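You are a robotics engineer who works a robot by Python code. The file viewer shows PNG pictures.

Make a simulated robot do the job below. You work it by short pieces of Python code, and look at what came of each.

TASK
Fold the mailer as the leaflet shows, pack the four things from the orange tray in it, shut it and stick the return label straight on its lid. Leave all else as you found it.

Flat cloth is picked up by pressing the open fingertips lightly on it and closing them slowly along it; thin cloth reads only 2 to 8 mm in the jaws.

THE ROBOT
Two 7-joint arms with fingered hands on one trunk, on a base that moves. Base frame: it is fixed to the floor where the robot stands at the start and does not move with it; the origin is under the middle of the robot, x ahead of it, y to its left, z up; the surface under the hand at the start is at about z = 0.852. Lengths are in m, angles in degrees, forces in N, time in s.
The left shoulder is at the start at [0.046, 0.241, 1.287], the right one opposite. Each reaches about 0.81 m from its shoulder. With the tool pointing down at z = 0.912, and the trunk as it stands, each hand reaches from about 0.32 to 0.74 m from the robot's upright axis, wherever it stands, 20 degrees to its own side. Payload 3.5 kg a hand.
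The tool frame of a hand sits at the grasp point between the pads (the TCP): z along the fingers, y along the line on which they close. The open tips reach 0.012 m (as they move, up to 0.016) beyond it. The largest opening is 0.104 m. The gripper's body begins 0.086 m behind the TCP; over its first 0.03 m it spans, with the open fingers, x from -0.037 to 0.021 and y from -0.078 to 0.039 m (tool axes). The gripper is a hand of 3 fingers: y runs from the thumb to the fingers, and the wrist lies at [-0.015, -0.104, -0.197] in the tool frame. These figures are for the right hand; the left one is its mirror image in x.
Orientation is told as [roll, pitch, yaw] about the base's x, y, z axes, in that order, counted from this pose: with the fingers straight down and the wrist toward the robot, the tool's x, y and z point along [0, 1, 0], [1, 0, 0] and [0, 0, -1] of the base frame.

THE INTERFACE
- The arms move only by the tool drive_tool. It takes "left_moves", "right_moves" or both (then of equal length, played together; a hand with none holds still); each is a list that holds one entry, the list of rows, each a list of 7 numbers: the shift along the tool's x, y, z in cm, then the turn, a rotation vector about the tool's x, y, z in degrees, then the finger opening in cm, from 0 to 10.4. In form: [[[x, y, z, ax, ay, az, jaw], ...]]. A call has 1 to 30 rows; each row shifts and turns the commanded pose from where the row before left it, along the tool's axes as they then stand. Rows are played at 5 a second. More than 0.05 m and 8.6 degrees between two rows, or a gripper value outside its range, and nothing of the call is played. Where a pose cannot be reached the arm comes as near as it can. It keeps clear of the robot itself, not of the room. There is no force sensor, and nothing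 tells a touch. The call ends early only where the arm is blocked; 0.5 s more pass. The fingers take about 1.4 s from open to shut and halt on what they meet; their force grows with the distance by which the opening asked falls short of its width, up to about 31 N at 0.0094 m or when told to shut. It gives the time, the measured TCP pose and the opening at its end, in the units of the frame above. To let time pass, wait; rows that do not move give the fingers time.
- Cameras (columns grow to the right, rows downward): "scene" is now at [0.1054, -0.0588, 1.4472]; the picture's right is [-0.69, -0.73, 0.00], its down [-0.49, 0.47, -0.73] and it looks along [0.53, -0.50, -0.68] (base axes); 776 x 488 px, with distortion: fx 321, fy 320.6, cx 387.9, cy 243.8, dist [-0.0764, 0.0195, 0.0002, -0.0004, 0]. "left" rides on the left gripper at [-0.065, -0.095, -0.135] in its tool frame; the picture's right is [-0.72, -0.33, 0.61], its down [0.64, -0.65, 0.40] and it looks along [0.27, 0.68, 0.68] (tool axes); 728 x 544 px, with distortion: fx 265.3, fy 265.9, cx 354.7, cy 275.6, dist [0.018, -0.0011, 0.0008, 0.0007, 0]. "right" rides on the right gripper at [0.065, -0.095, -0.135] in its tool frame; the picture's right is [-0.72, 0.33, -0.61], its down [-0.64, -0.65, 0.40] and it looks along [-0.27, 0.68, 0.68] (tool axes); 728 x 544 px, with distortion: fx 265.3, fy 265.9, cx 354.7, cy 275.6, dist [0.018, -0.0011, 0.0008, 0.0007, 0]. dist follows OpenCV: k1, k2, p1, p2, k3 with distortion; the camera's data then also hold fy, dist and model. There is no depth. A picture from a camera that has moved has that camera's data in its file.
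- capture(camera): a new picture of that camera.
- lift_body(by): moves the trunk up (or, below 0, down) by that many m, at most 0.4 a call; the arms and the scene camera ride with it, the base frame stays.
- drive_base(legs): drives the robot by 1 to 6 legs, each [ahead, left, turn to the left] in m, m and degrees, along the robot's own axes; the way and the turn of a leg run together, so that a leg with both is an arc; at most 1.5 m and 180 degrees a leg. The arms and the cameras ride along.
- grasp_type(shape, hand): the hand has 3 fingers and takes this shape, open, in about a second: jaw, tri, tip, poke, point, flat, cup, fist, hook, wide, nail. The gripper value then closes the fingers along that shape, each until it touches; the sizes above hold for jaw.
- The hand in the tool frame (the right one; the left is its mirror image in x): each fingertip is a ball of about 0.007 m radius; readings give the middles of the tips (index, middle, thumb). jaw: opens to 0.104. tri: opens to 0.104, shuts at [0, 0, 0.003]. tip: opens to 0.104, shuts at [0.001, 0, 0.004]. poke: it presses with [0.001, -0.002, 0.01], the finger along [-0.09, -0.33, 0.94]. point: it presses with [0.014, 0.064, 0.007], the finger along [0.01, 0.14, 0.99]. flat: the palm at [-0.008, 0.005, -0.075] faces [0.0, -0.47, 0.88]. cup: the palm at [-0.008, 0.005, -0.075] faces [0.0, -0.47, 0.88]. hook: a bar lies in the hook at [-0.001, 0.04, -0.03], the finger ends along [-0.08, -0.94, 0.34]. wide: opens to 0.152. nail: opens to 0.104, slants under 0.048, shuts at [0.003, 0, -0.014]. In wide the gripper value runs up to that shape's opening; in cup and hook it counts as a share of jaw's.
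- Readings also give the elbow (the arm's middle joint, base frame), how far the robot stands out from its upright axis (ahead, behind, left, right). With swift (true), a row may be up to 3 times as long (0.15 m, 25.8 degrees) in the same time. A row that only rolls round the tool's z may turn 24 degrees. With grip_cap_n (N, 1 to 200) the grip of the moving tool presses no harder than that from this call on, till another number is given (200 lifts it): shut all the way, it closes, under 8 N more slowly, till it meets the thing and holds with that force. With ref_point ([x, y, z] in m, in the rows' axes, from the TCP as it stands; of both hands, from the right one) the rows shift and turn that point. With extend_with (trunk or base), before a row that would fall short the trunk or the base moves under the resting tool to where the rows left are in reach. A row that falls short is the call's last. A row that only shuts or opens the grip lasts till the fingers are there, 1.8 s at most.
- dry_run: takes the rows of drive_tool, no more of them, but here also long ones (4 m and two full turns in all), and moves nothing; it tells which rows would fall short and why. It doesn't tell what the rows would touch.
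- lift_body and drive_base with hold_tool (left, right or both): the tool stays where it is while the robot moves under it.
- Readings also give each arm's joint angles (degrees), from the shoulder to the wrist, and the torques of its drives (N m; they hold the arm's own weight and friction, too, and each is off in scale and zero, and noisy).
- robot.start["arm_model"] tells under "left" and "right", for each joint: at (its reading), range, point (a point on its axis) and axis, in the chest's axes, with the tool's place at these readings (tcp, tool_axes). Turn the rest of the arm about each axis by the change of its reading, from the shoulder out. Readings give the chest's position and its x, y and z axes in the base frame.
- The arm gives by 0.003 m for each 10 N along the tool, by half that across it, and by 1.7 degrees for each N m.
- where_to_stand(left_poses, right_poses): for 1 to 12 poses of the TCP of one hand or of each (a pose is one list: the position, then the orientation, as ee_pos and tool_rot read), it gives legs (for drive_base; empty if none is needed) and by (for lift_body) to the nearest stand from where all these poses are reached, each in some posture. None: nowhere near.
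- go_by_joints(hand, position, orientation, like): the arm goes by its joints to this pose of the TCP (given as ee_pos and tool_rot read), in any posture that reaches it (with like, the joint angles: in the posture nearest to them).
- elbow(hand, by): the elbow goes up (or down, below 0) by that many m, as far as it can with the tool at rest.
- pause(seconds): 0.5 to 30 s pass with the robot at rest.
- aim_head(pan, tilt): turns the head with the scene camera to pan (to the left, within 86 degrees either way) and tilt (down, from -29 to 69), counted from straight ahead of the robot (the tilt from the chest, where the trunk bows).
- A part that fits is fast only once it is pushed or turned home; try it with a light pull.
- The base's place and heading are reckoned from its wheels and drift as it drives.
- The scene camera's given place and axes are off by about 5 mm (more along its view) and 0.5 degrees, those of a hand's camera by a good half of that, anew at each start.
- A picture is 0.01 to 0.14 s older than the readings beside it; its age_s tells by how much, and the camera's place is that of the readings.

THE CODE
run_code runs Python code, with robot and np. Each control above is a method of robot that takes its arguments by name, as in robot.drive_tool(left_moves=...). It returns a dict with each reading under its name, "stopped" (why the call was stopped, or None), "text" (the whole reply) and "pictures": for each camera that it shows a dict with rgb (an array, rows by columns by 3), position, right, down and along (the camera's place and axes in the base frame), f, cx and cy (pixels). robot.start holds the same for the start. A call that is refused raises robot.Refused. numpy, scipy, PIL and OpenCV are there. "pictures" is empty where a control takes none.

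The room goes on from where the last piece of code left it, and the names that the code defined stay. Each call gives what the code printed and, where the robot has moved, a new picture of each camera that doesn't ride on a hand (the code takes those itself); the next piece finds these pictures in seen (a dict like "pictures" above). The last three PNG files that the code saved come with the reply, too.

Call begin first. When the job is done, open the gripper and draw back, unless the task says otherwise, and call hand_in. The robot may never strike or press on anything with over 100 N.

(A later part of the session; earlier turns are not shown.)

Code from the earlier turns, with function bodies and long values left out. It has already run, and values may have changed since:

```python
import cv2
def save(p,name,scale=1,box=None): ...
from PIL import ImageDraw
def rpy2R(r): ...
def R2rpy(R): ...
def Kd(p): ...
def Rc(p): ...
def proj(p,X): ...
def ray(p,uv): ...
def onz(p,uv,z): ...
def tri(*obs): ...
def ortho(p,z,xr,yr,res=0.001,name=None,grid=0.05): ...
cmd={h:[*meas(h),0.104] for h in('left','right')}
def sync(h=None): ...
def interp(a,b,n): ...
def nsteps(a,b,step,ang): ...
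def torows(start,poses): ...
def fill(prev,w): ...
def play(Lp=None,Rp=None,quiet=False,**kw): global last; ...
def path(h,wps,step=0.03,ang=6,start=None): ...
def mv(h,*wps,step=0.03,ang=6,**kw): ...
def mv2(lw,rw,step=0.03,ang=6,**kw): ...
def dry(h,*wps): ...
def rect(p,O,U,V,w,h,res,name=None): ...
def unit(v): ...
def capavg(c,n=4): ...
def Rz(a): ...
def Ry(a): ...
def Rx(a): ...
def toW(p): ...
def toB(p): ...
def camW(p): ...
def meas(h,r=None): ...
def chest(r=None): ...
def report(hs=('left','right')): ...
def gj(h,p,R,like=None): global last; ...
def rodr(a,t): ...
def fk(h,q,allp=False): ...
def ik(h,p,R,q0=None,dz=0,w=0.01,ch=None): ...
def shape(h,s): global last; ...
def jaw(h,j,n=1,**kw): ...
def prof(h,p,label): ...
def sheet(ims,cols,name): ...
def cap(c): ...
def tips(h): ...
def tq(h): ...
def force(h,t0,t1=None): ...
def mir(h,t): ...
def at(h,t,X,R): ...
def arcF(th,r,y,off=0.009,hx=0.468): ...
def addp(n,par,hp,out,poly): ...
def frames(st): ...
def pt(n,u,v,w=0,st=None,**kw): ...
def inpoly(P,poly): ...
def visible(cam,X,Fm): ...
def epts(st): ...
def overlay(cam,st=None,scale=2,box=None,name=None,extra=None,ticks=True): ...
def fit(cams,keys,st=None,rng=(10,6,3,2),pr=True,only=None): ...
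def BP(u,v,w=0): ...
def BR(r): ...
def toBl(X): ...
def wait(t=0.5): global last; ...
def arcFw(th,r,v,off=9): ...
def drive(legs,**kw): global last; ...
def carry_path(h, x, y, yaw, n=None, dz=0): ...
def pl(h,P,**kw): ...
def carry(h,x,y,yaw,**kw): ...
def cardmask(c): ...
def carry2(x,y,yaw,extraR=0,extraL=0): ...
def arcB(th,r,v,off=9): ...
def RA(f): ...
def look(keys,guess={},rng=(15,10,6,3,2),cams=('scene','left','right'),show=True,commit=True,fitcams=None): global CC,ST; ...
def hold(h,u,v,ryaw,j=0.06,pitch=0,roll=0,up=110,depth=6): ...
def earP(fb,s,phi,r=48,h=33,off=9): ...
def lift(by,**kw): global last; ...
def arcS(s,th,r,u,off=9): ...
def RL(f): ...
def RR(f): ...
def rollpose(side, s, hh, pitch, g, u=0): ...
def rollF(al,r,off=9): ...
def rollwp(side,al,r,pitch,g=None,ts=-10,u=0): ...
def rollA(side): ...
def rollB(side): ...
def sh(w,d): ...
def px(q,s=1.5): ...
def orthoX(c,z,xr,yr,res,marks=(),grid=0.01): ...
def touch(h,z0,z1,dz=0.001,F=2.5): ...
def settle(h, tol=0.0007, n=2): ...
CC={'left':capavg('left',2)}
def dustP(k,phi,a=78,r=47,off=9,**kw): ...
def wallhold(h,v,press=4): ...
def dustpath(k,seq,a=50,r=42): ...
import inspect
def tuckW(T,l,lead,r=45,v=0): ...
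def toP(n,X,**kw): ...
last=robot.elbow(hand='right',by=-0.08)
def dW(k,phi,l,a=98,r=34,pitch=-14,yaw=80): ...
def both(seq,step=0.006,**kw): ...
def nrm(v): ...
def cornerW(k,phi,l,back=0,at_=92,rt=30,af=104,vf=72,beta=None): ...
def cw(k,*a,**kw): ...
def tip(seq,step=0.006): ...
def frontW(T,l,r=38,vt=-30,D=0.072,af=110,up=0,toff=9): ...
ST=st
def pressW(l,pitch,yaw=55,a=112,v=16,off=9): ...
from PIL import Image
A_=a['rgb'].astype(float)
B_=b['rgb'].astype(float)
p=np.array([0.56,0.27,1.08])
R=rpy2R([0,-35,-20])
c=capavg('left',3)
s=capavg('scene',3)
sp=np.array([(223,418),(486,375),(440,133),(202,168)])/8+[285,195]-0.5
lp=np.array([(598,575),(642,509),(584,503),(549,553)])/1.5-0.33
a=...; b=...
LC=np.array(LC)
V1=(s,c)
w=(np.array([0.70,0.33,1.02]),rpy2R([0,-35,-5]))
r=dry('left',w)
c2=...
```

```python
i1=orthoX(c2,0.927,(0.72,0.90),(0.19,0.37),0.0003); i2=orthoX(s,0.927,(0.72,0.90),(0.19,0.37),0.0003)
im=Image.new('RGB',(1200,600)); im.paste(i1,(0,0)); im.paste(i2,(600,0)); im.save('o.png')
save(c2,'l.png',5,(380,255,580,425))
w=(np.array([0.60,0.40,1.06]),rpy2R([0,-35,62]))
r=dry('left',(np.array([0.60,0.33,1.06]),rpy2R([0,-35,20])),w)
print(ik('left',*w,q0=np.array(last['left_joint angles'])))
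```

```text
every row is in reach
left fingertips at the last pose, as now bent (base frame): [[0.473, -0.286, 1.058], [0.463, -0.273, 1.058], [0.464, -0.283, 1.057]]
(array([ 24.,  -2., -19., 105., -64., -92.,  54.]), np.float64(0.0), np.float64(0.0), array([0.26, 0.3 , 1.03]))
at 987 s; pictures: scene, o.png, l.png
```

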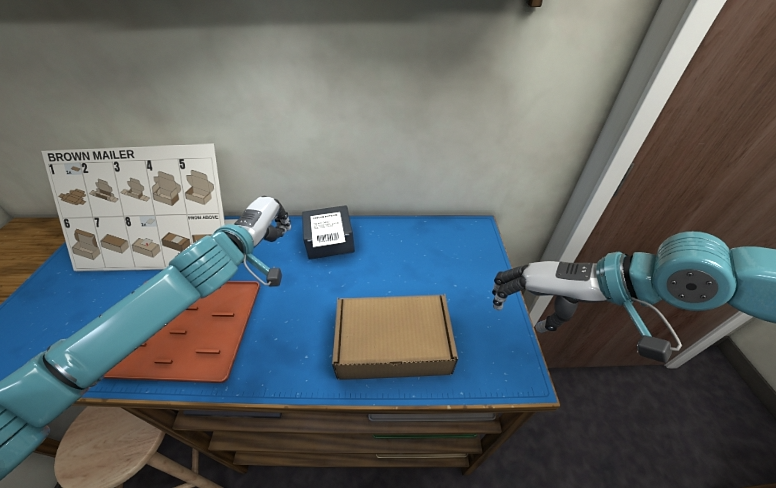

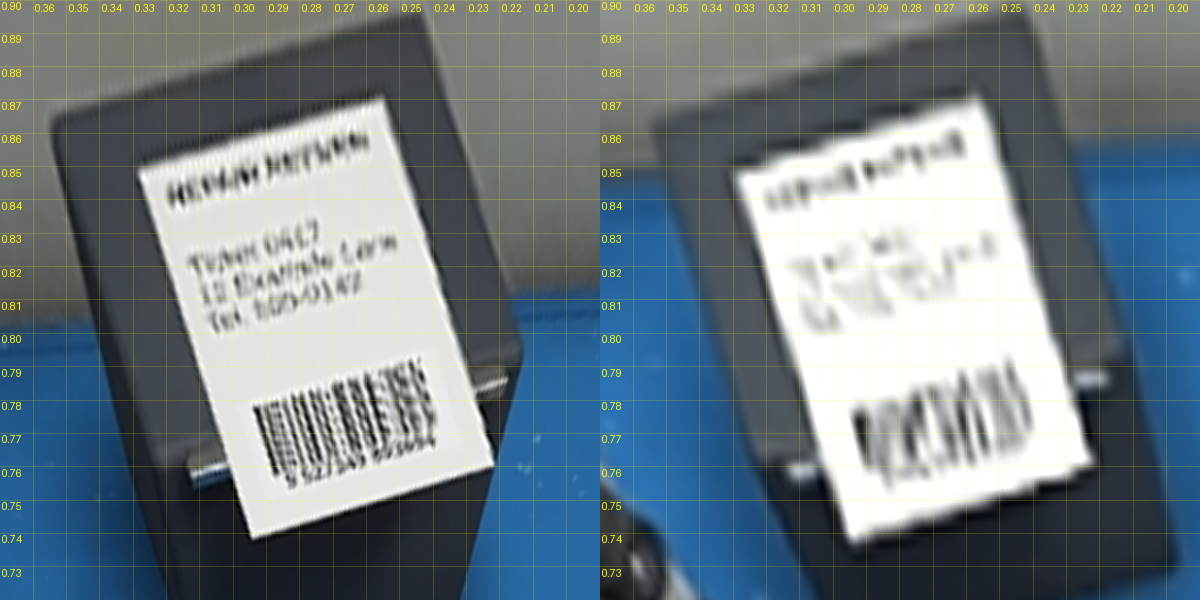

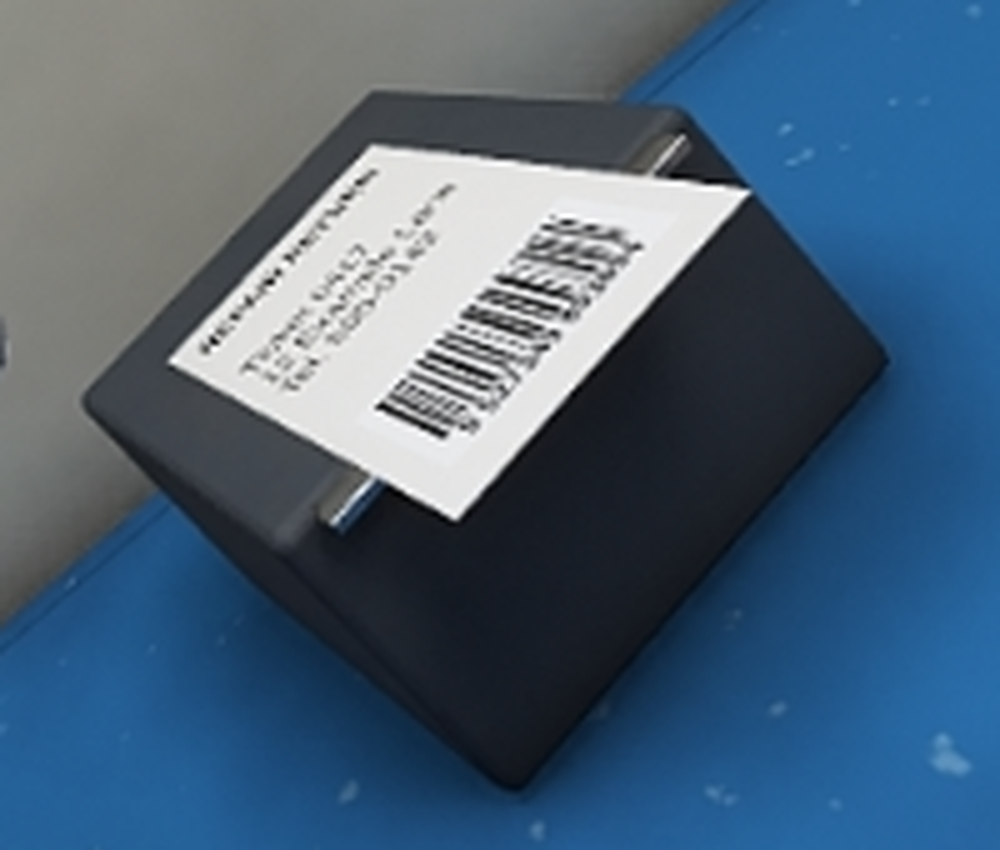

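```python
w=(np.array([0.645,0.425,1.0]),rpy2R([0,-30,25]))
r=dry('left',(np.array([0.64,0.36,1.02]),rpy2R([0,-30,10])),w)
if 'every row' in r['text']:
    mv('left',(np.array([0.64,0.36,1.02]),rpy2R([0,-30,10])),w); wait(); c3=capavg('left',4); save(c3,'l.png',1.5)
```

```text
every row is in reach
left fingertips at the last pose, as now bent (base frame): [[0.521, -0.289, 0.998], [0.521, -0.273, 0.998], [0.516, -0.282, 0.998]]
left pos [0.6459 0.4258 0.9996] rpy [  0.  -29.9  25. ] gap 0.0 err mm [ 0.9  0.8 -0.4] deg [-0.   0.1  0. ] q [27.0, 41.3, -37.0, 108.4, -12.9, -68.1, 68.3]
at 989 s; pictures: scene, l.png
```

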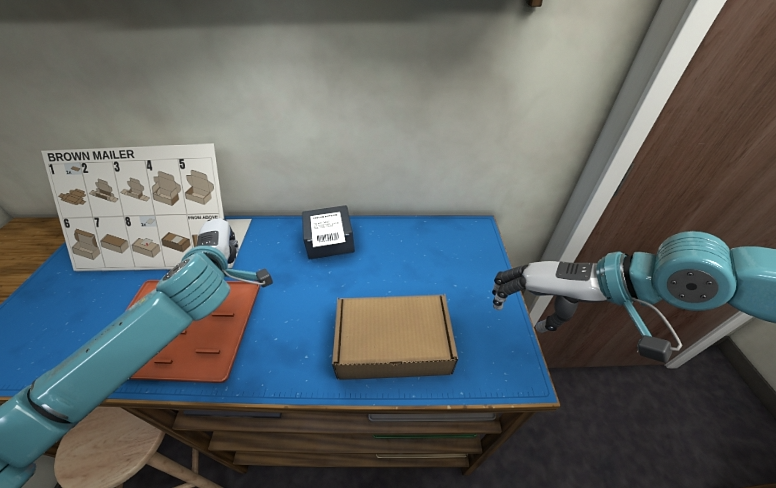

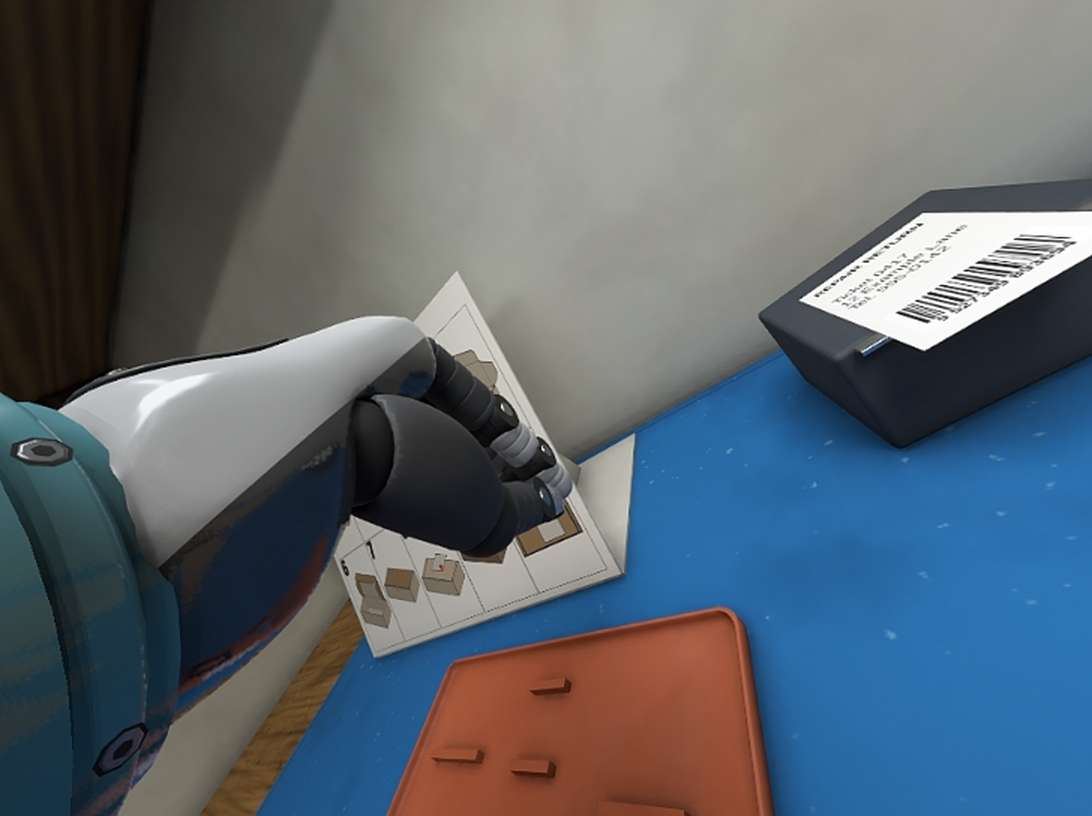

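```python
w=(np.array([0.655,0.47,1.03]),rpy2R([0,-52,4]))
r=dry('left',w)
if 'every row' in r['text']:
    mv('left',w); wait(); c3=capavg('left',4); save(c3,'l.png',1.5); save(c3,'z.png',4,(130,340,400,544))
```

```text
every row is in reach
left fingertips at the last pose, as now bent (base frame): [[0.55, -0.256, 1.029], [0.555, -0.241, 1.029], [0.548, -0.247, 1.027]]
left pos [0.6541 0.4713 1.0306] rpy [  0.  -51.9   3.8] gap 0.0 err mm [-0.9  1.3  0.6] deg [-0.   0.1 -0.2] q [10.3, 48.6, -21.0, 100.9, -43.9, -21.6, 92.0]
at 991 s; pictures: scene, l.png, z.png
```

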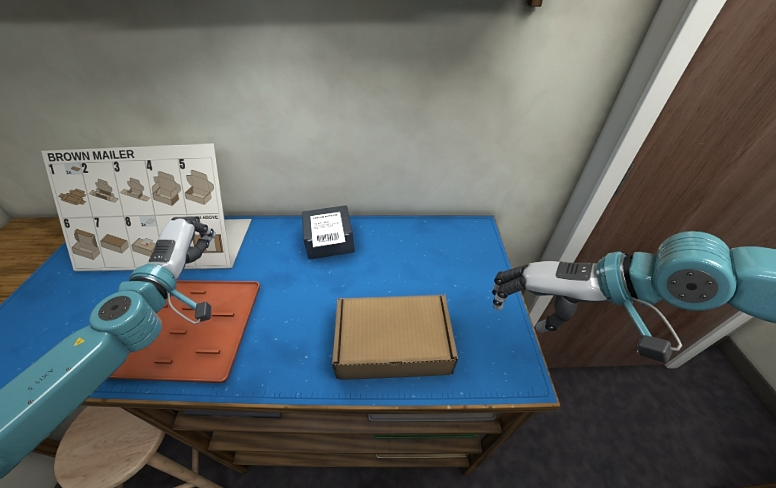

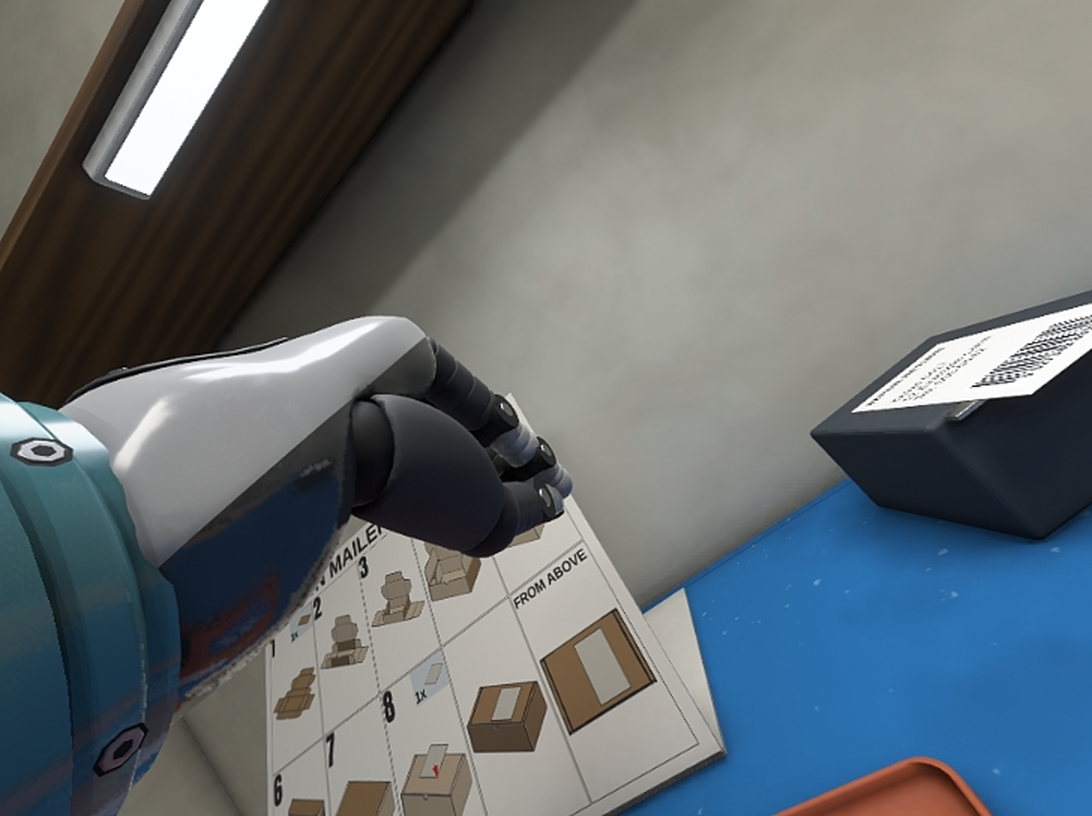

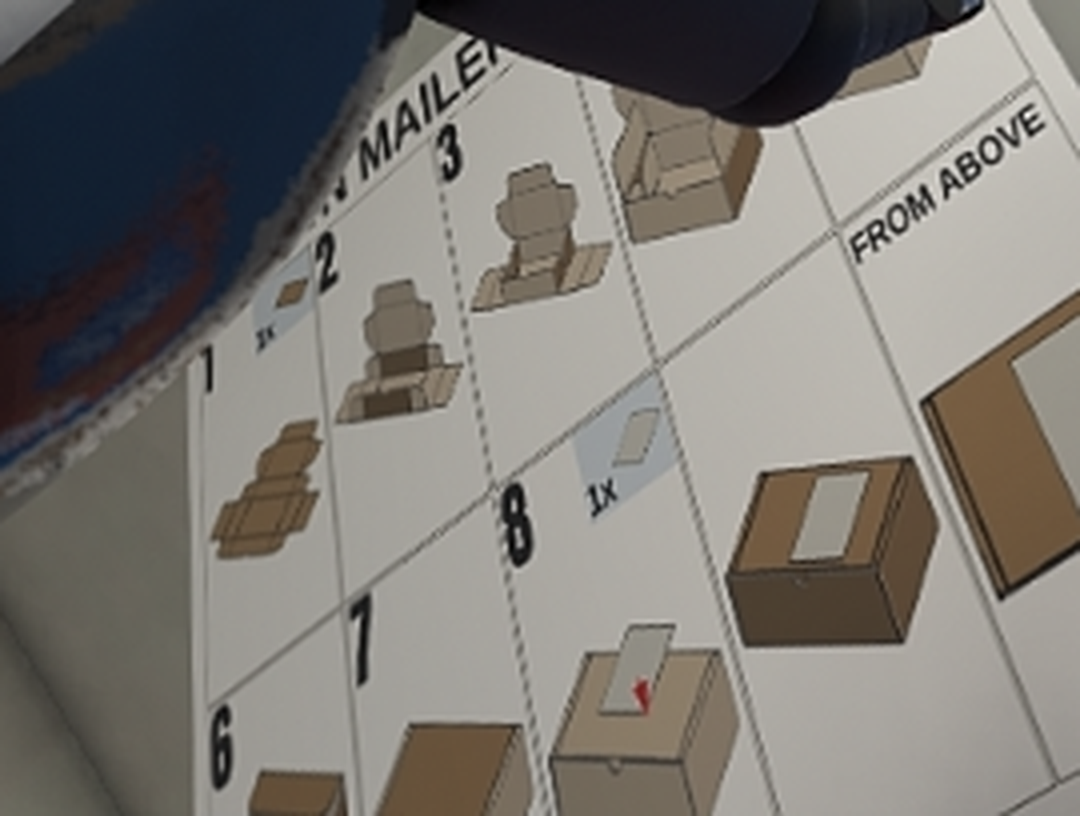

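```python
src=np.float32([(539.5,660),(616,607.5),(656.5,681),(570.5,735.5)])/1.5-0.33
# box outline 219.6 x 141.6 mm, 4 px/mm, margin 20 mm
dst=np.float32([(0,0),(219.6,0),(219.6,141.6),(0,141.6)])*4+80
H=cv2.getPerspectiveTransform(src.astype(np.float32),dst)
im=cv2.warpPerspective(c3['rgb'],H,(1040,730),flags=cv2.INTER_CUBIC)
im=Image.fromarray(np.clip(im*1.4,0,255).astype(np.uint8)); d=ImageDraw.Draw(im,'RGBA')
for v in range(-120,121,10):
    x=80+(109.8+v)*4; d.line([(x,0),(x,40)],fill=(255,0,0)); d.text((x+2,42),str(v),fill=(255,0,0))
for u in range(-80,81,10):
    y=80+(70.8-u)*4; d.line([(0,y),(40,y)],fill=(255,0,0)); d.text((42,y),str(u),fill=(255,0,0))
im.save('z.png')
```

```text
at 991 s; pictures: z.png
```

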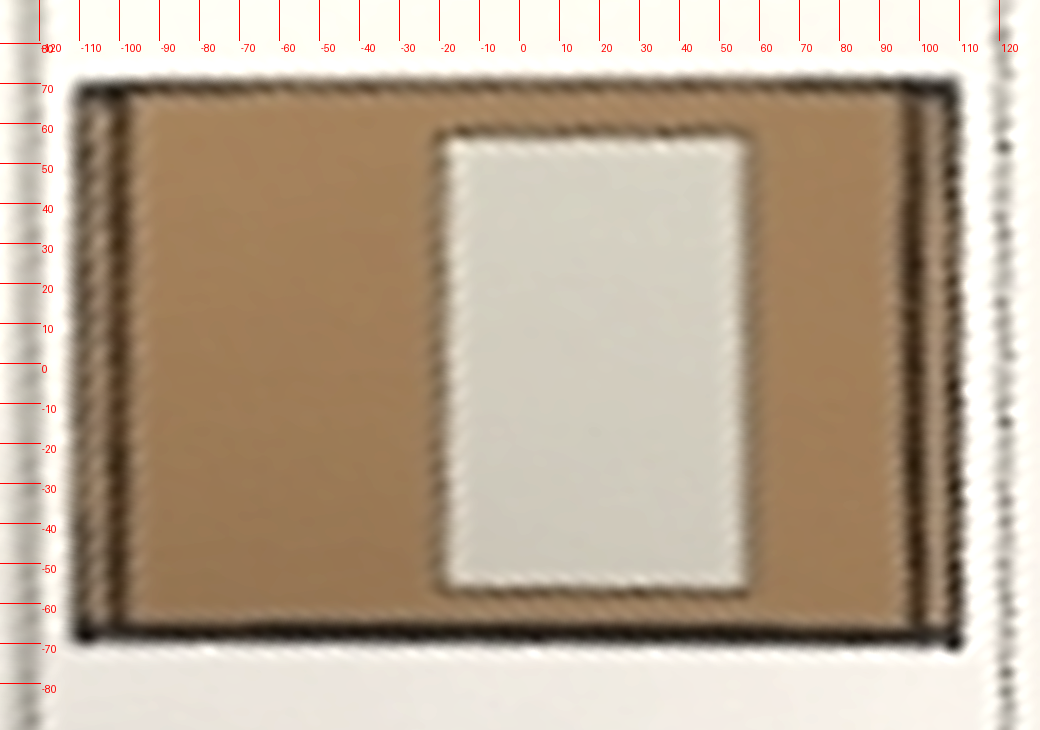

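```python
mv('left',(np.array([0.58,0.36,1.08]),rpy2R([0,-50,-5])),quiet=True)
def RU(yaw,down=0): return Rz(yaw)@Ry(down)@np.array([[0,0,1],[-1,0,0],[0,-1,0.]])
print(RU(0),np.linalg.det(RU(0)))
LDIR=17.1; LN=np.array([0.7497,0.2583,0.927]); ld=Rz(LDIR)@[1,0,0]
Ppick=LN+ld*0.010
Rrel=Rz(-22)@RU(0)
Rpick=Rz(LDIR)@Rrel
Pplace=BP(-45,-19.5,92); Rplace=Rz(ST['yaw'])@Ry(12)@Rrel
rng_=np.random.default_rng(0); seenq=[]
for i in range(14):
    q0=np.array([40,30,-50,80,0,0,0.])+np.r_[rng_.normal(0,15,4),rng_.uniform(-150,150),rng_.uniform(-60,60),rng_.uniform(-160,160)]
    a=ik('left',Ppick,Rpick,q0=q0)
    if a[1]<1 and a[2]<0.5:
        b=ik('left',Pplace,Rplace,q0=a[0]); print(a[0],a[3],'|',b)
report(['left'])
```

```text
[[ 0.  0.  1.]
 [-1.  0.  0.]
 [ 0. -1.  0.]] 1.0
[  51.   22.  -71.   69.    7.  -39. -118.] [0.34 0.42 1.11] | (array([  45.,   18.,  -89.,  116.,    2.,  -82., -103.]), np.float64(0.0), np.float64(0.0), array([0.32, 0.39, 1.08]))
[ 29. -16.   8.  69.  -5. -40. 164.] [0.28 0.24 1.05] | (array([-17., -23., -28., 117., -20., -64., 172.]), np.float64(3.4), np.float64(2.2), array([0.07, 0.18, 1.04]))
[  59.   24.  -85.   69.    8.  -38. -106.] [0.36 0.42 1.14] | (array([  45.,   18.,  -89.,  116.,    2.,  -82., -103.]), np.float64(0.0), np.float64(0.0), array([0.32, 0.39, 1.08]))
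[  59.   24.  -85.   69.    8.  -38. -106.] [0.36 0.42 1.14] | (array([  45.,   18.,  -89.,  116.,    2.,  -82., -103.]), np.float64(0.0), np.float64(0.0), array([0.32, 0.39, 1.08]))
[  59.   24.  -85.   69.    8.  -38. -106.] [0.36 0.42 1.14] | (array([  45.,   18.,  -89.,  116.,    2.,  -82., -103.]), np.float64(0.0), np.float64(0.0), array([0.32, 0.39, 1.08]))
[  59.   24.  -85.   69.    8.  -38. -106.] [0.36 0.42 1.14] | (array([  45.,   18.,  -89.,  116.,    2.,  -82., -103.]), np.float64(0.0), np.float64(0.0), array([0.32, 0.39, 1.08]))
[  59.   24.  -85.   69.    8.  -38. -106.] [0.36 0.42 1.14] | (array([  45.,   18.,  -89.,  116.,    2.,  -82., -103.]), np.float64(0.0), np.float64(0.0), array([0.32, 0.39, 1.08]))
[  59.   24.  -85.   69.    8.  -38. -106.] [0.36 0.42 1.14] | (array([  45.,   18.,  -89.,  116.,    2.,  -82., -103.]), np.float64(0.0), np.float64(0.0), array([0.32, 0.39, 1.08]))
[ 29. -16.   8.  69.  -5. -40. 164.] [0.28 0.24 1.05] | (array([-17., -23., -28., 117., -20., -64., 172.]), np.float64(3.4), np.float64(2.2), array([0.07, 0.18, 1.04]))
[ 29. -16.   8.  69.  -5. -40. 164.] [0.28 0.24 1.05] | (array([-17., -23., -28., 117., -20., -64., 172.]), np.float64(3.4), np.float64(2.2), array([0.07, 0.18, 1.04]))
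left pos [0.5806 0.3607 1.0806] rpy [ -0.1 -50.   -4.8] gap 0.0 err mm [0.6 0.7 0.6] deg [-0.1  0.   0.1] q [7.0, 59.5, -29.3, 128.8, -32.0, -38.4, 83.7]
at 993 s; pictures: scene
```

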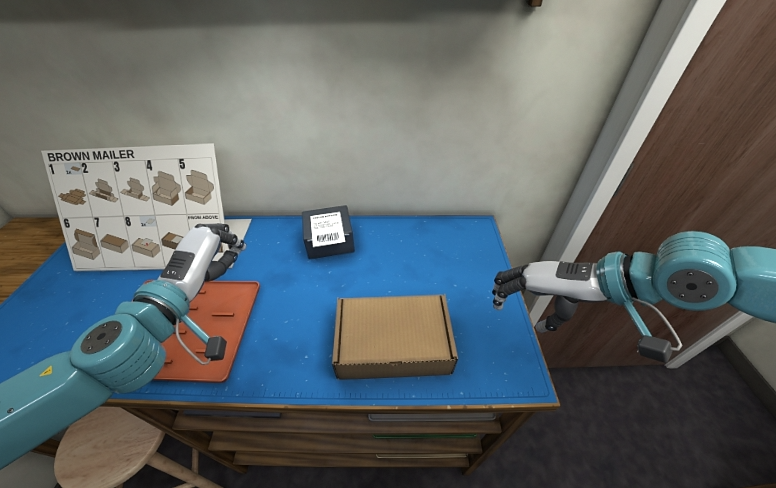

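```python
mv('left',(np.array([0.60,0.28,1.09]),rpy2R([0,-45,-5])),quiet=True)
p=np.array([0.62,0.28,1.04]); q=ik('left',p,Rpick,q0=np.array([50,30,-80,100,8,-50,-106])); print(q)
gj('left',p,Rpick,like=q[0])
jaw('left',0.022,quiet=True)
zt=Rpick[:,2]
pre=[(Ppick-zt*0.06+[0,0,0.04],Rpick),(Ppick-zt*0.04,Rpick)]
r=dry('left',*pre,(Ppick,))
if 'every row' in r['text']:
    mv('left',pre[0],quiet=True); mv('left',pre[1],step=0.012); wait()
    c4=capavg('left',3); save(c4,'l.png',1.5); save(capavg('right',2),'r.png',1.5); print(tips('left').round(4))
```

```text
(array([  59.,   48.,  -82.,  122.,   10.,  -67., -104.]), np.float64(0.0), np.float64(0.0), array([0.3 , 0.53, 1.18]))
code140:3: UserWarning: Gimbal lock detected. Setting third angle to zero since it is not possible to uniquely determine all angles.
  gj('left',p,Rpick,like=q[0])
None
left pos [0.6199 0.2793 1.0397] rpy [143.5  89.7 -41.6] gap 0.0 err mm [-0.1 -0.7 -0.3] deg [-0.2 -0.2 -0.2] q [58.6, 48.2, -82.2, 121.7, 9.3, -66.9, -103.2]
every row is in reach
left fingertips at the last pose, as now bent (base frame): [[0.545, -0.479, 0.909], [0.535, -0.493, 0.909], [0.541, -0.483, 0.946]]
left pos [0.7198 0.2637 0.9277] rpy [144.7  89.8 -40.1] gap 0.0224 err mm [ 0.4 -0.9  0.7] deg [-0.1 -0.2  0.1] q [54.9, 29.5, -83.8, 81.1, 3.0, -44.3, -102.7]
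[[0.7246 0.2694 0.9098]
 [0.7227 0.2523 0.9102]
 [0.7232 0.2632 0.9466]]
at 1001 s; pictures: scene, l.png, r.png
```

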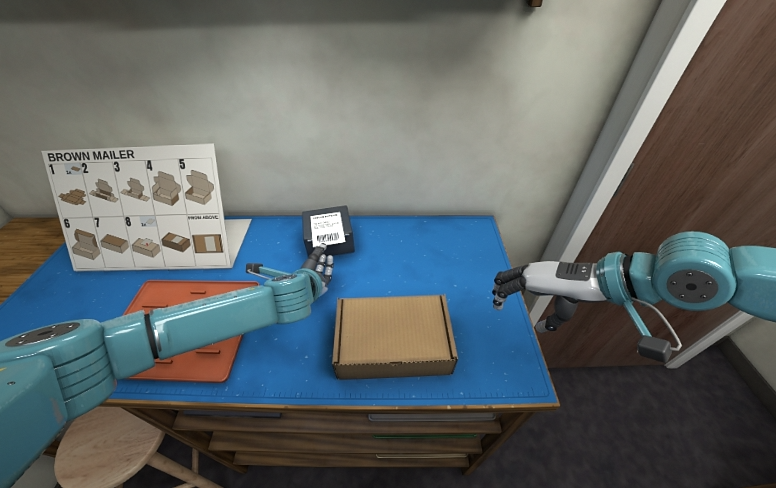

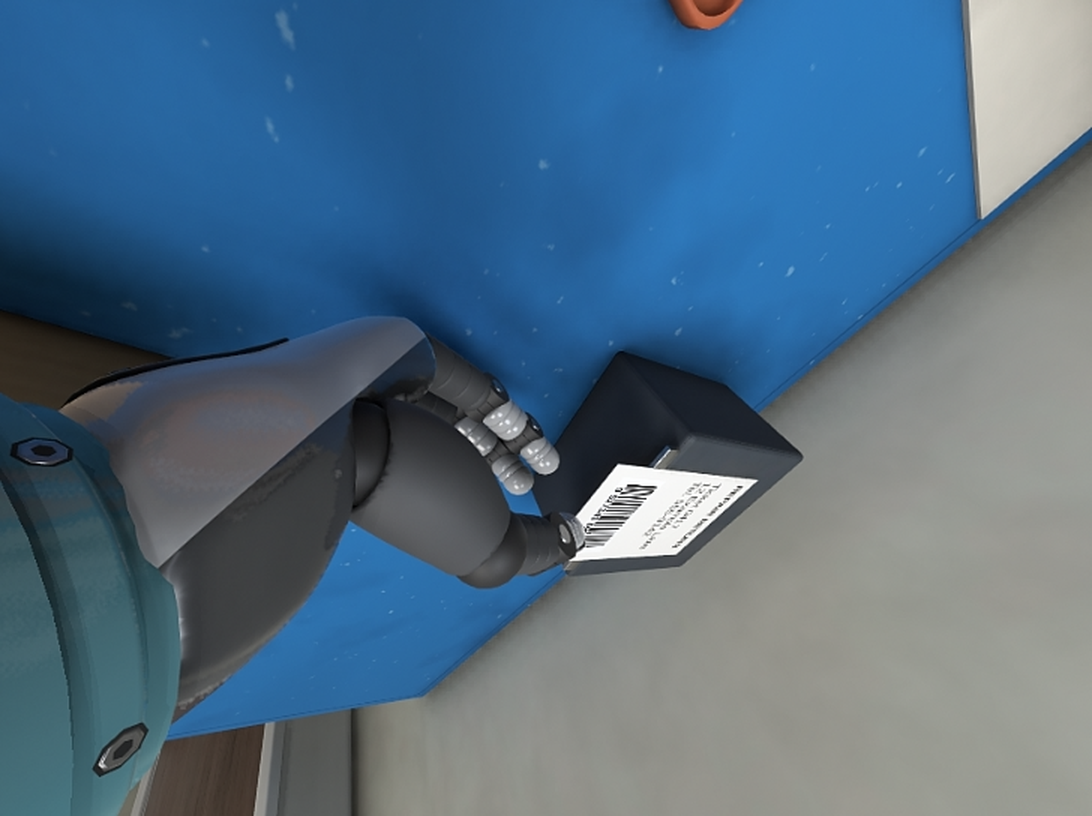

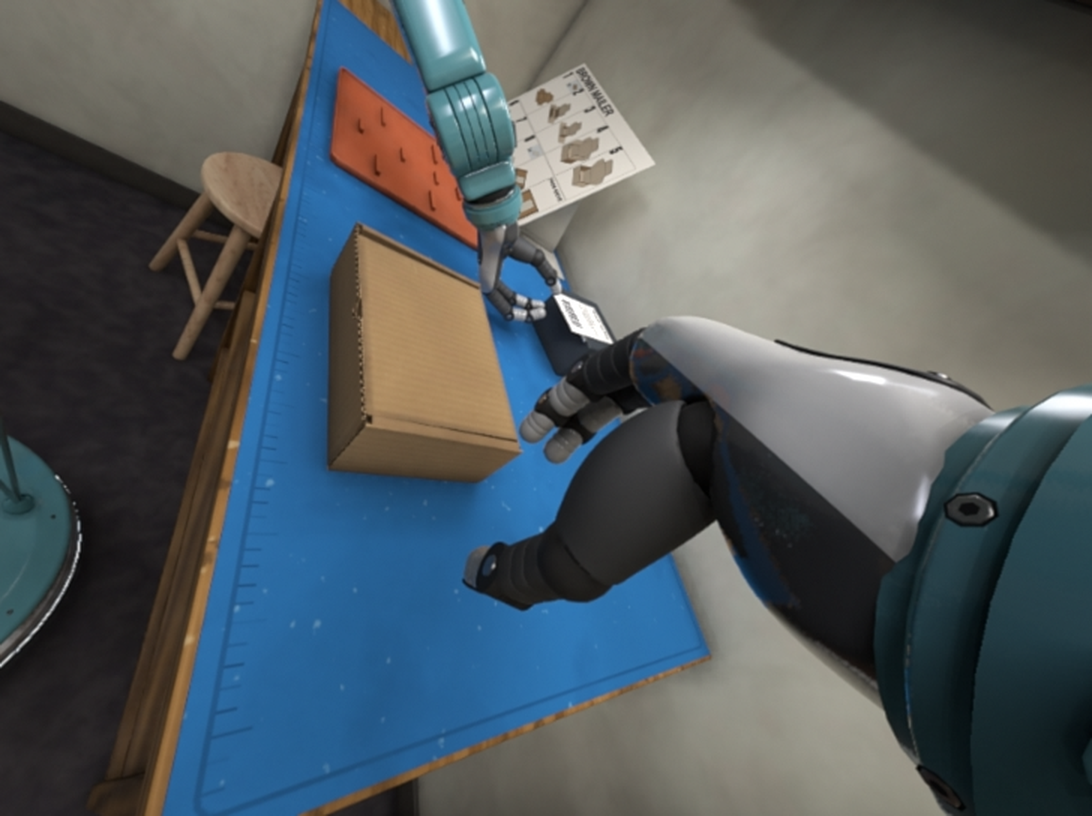

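```python
p4={0:(617,464),3:(757,480),2:(677,554)}
p2={0:(456,521),1:(755,191),2:(372,145),3:(168,361)}
for i in range(4):
    obs=[(c2,np.array(p2[i])/5+[380,255]-0.5),(V1[0],sp[i]),(V1[1],lp[i])]
    if i in p4: obs.append((c4,np.array(p4[i])/1.5-0.33))
    X,e=tri(*obs); print(i,X.round(4),[x.tolist() for x in e])
    if i in p4: print('   c4 on z=.927',onz(c4,np.array(p4[i])/1.5-0.33,0.927).round(4))
im=orthoX(c4,0.927,(0.70,0.88),(0.19,0.37),0.00025,marks=tips('left')); im.save('o.png')
```

```text
0 [0.7339 0.295  0.9307] [[-1.0, 0.4], [-0.4, 0.0], [1.0, -1.3], [0.2, -1.0]]
   c4 on z=.927 [0.7406 0.2924 0.927 ]
1 [0.7598 0.2221 0.928 ] [[-1.3, -0.3], [-0.2, 0.0], [0.8, -0.1]]
2 [0.8653 0.2559 0.9307] [[-0.9, -0.7], [-0.5, 0.4], [1.3, -1.0], [1.5, -1.1]]
   c4 on z=.927 [0.8768 0.2504 0.927 ]
3 [0.8417 0.3274 0.9309] [[-0.3, -0.2], [-0.0, 0.6], [0.5, -1.3], [2.1, -1.4]]
   c4 on z=.927 [0.8524 0.3247 0.927 ]
at 1001 s; pictures: o.png
```

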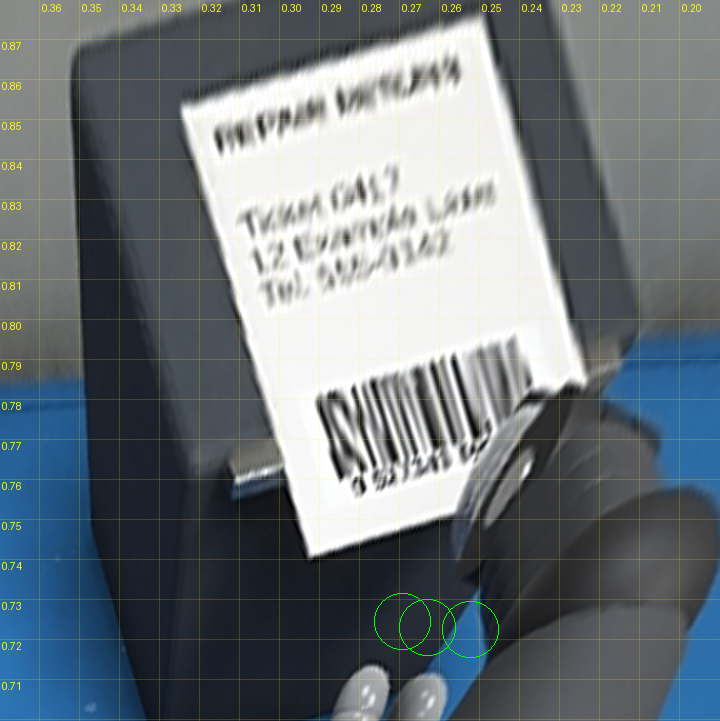

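```python
Ppick=LN+ld*0.009-zt*0.0035+[0,0,0.0025]
tl0=tq('left')
mv('left',(Ppick-zt*0.015,),step=0.008,quiet=True); wait(); c5=capavg('left',3); tl0=tq('left')
mv('left',(Ppick,),step=0.003); wait(); c6=capavg('left',3); print(force('left',tl0).round(1),tips('left').round(4))
def tipov(c,h,box,sc,name):
    im=Image.fromarray(c['rgb']).crop(box); im=im.resize((im.width*sc,im.height*sc),Image.LANCZOS); d=ImageDraw.Draw(im)
    for t in tips(h):
        q=(proj(c,t)+0.5-box[:2])*sc; r=0.007/np.linalg.norm(t-c['position'])*c['f']*sc
        d.ellipse([q[0]-r,q[1]-r,q[0]+r,q[1]+r],outline=(0,255,0))
    im.save(name)
tipov(c6,'left',(300,230,520,410),5,'l.png')
tipov(capavg('scene',3),'left',(290,200,370,290),9,'s.png')
tipov(capavg('right',3),'left',(320,170,420,250),9,'r.png')
```

```text
left pos [0.7556 0.2627 0.9294] rpy [148.6  89.7 -36.2] gap 0.0224 err mm [ 0.8  1.5 -0.1] deg [-0.2 -0.2  0.1] q [58.2, 24.6, -84.2, 70.7, 7.5, -39.3, -105.8]
[-1.8 -0.   0.6] [[0.7604 0.2682 0.9113]
 [0.7585 0.2511 0.9116]
 [0.759  0.262  0.9481]]
at 1004 s; pictures: scene, l.png, s.png, r.png
```

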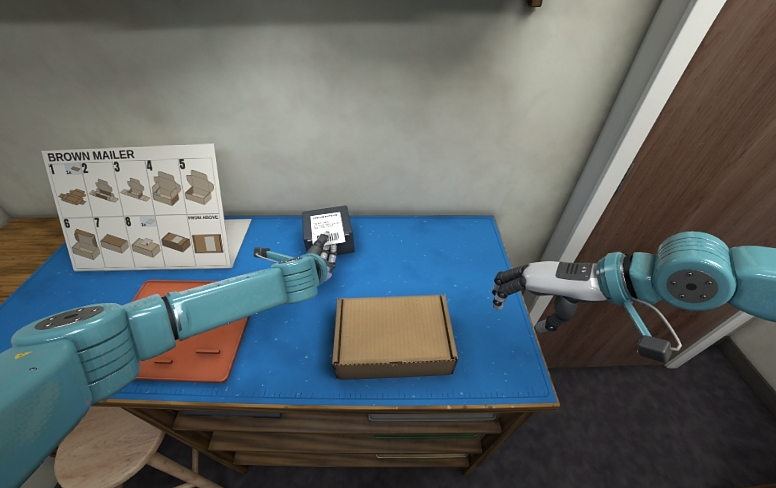

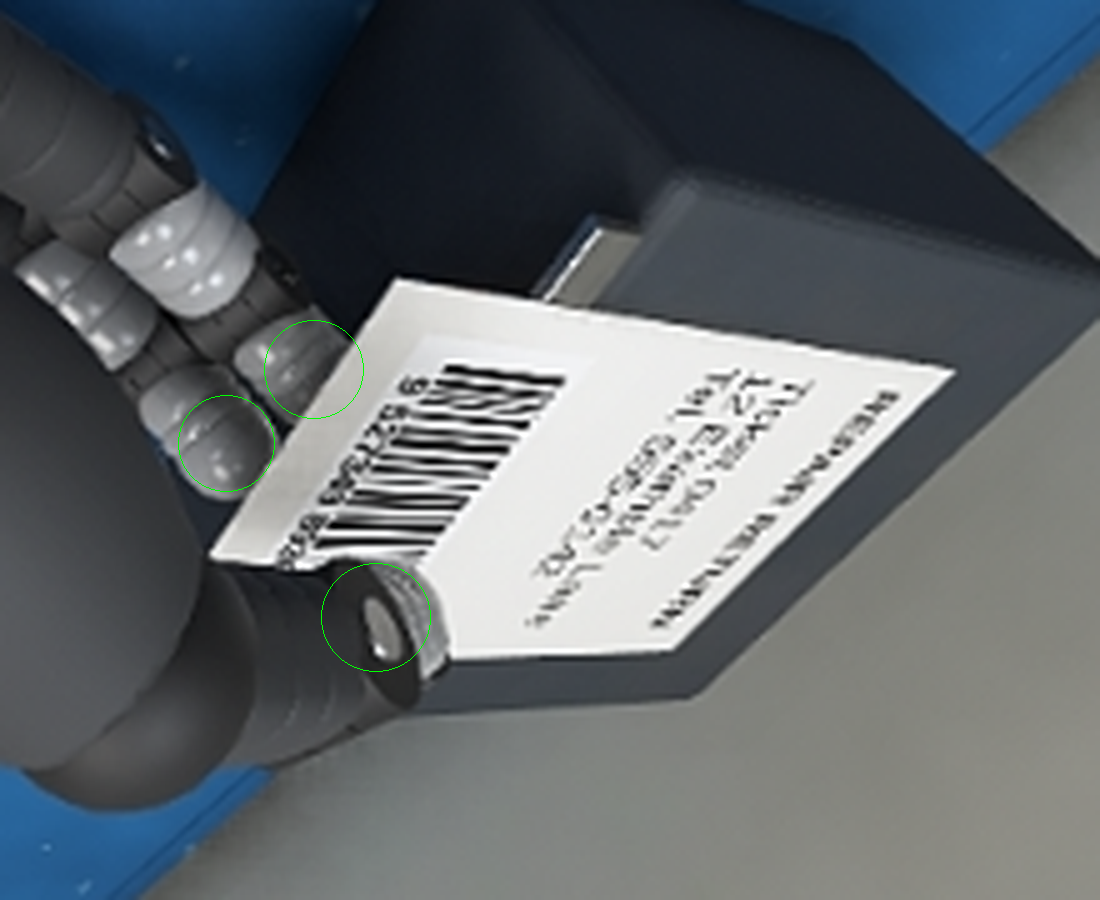

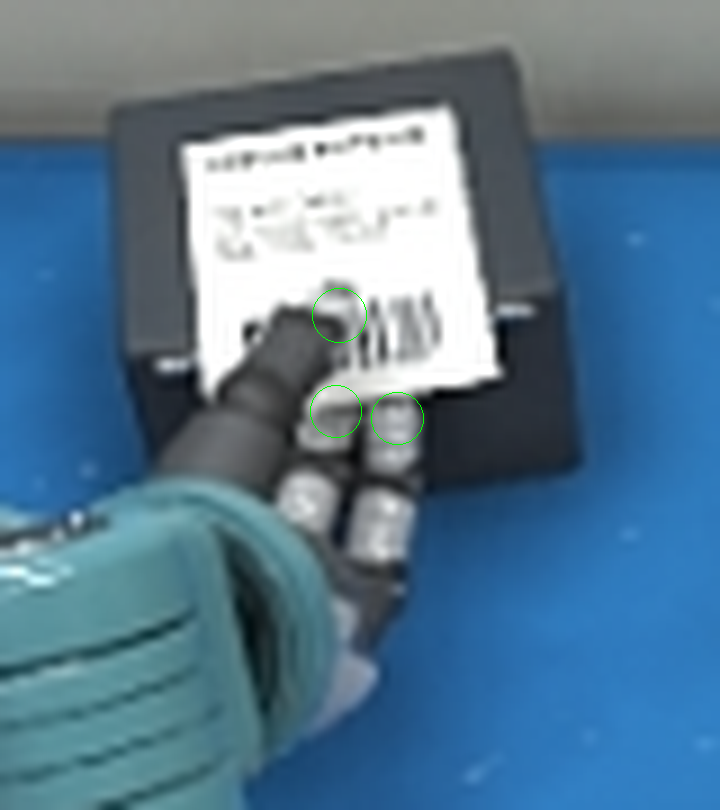

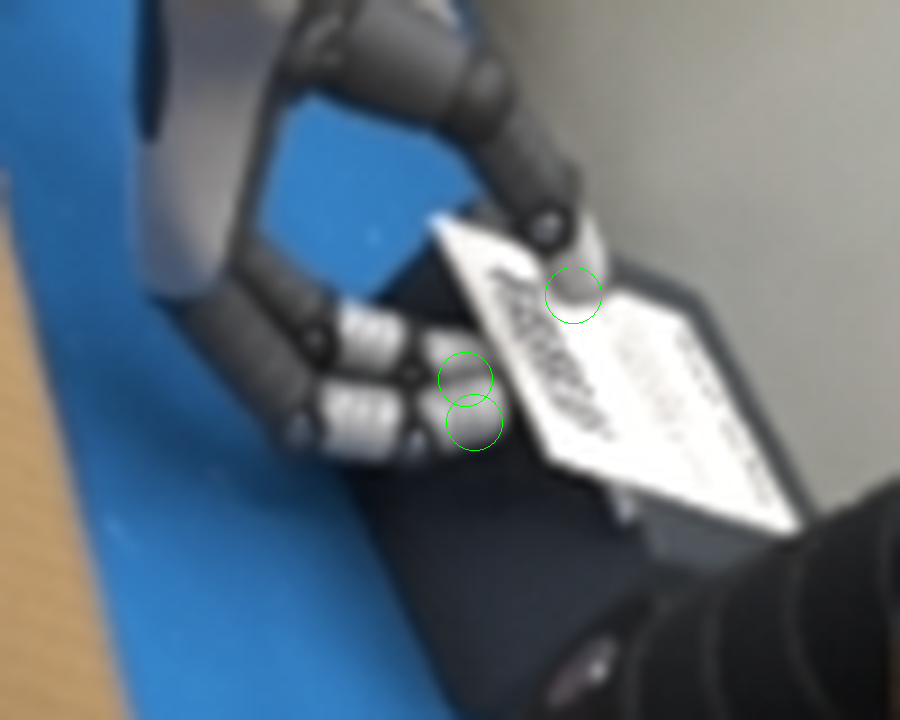

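```python
PRN0=capavg('scene',3)
jaw('left',0.0,grip_cap_n=10,quiet=True); wait(1.0)
print(last['left_finger_gap'],last['left_fingertips'],force('left',tl0).round(1))
c7=capavg('left',3)
tipov(c7,'left',(300,230,520,410),5,'l.png')
tipov(capavg('scene',3),'left',(290,200,370,290),9,'s.png')
tipov(capavg('right',3),'left',(320,170,420,250),9,'r.png')
```

```text
0.0002 [[-0.0047, 0.0047, 0.0032], [0.0107, 0.0034, 0.0043], [0.0003, -0.0065, 0.0024]] [-2.7  0.5  1.5]
at 1007 s; pictures: scene, l.png, s.png, r.png
```

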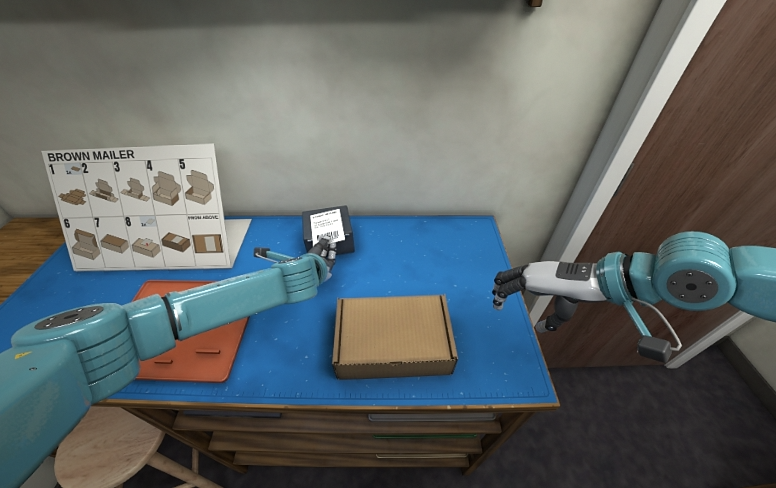

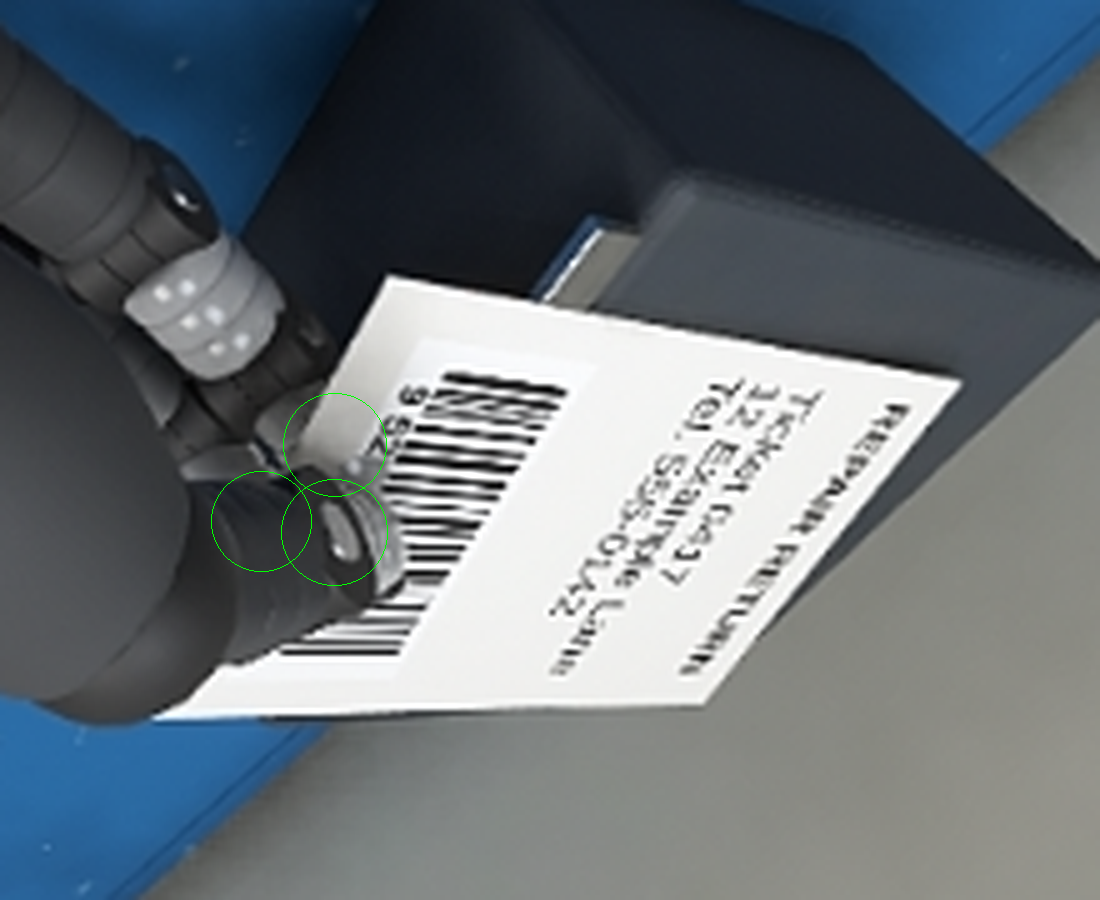

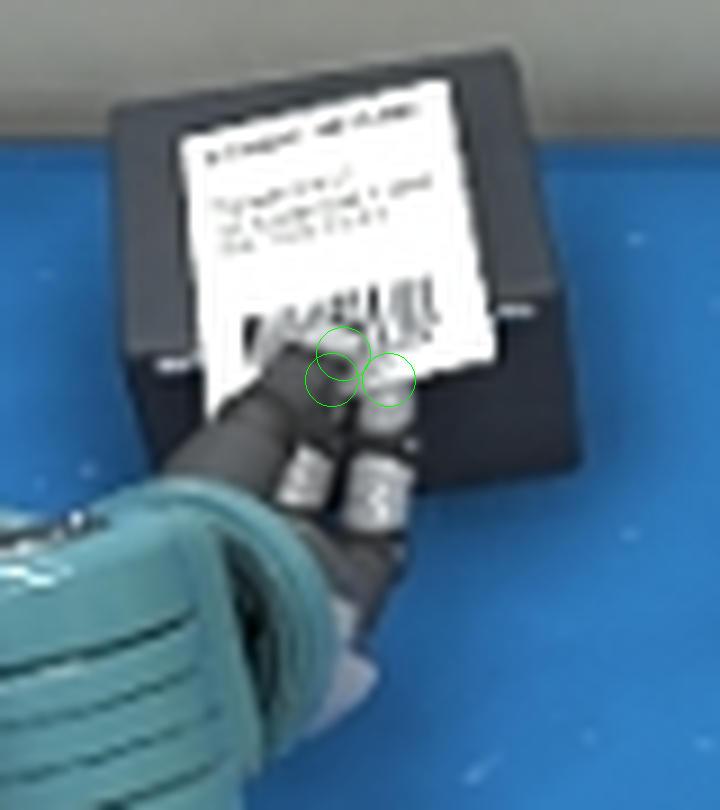

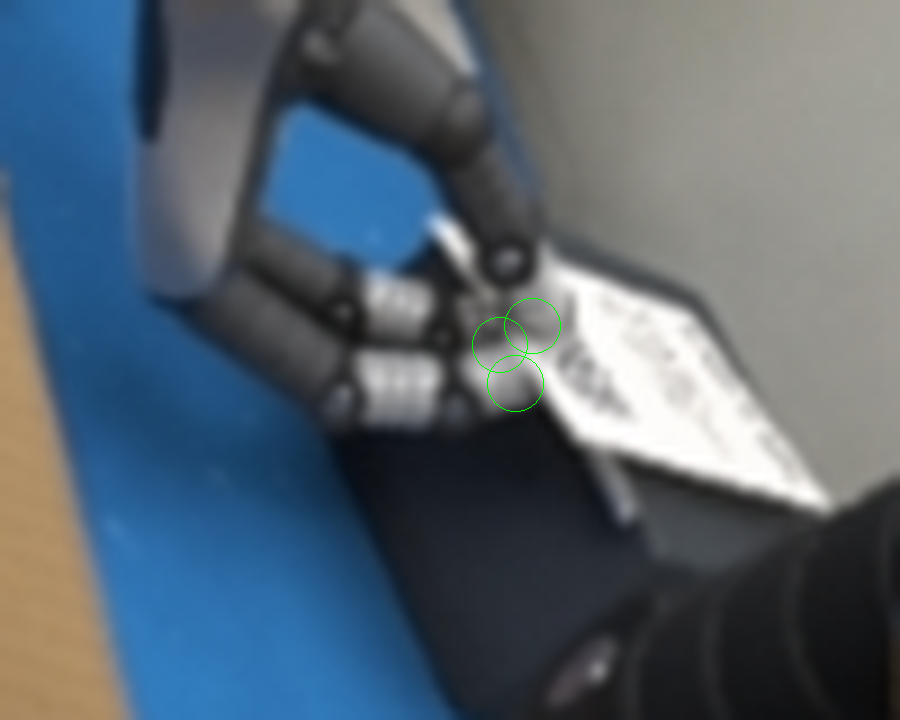

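```python
p=cmd['left'][0].copy()
mv('left',(p+[0,0,0.008],),step=0.002,quiet=True); wait(); print(force('left',tl0).round(1))
mv('left',(p+[-0.005,0,0.04],),step=0.006,quiet=True); wait()
c8=capavg('left',3); s8=capavg('scene',3); r8=capavg('right',3)
tipov(c8,'left',(300,230,520,410),5,'l.png')
tipov(s8,'left',(290,185,370,275),9,'s.png')
tipov(r8,'left',(330,160,430,240),9,'r.png')
print(last['left_fingertips'])
```

```text
[-3.8  0.7  1.9]
[[-0.0066, 0.0053, 0.0032], [0.0107, 0.0034, 0.0043], [0.0003, -0.0065, 0.0024]]
at 1010 s; pictures: scene, l.png, s.png, r.png
```

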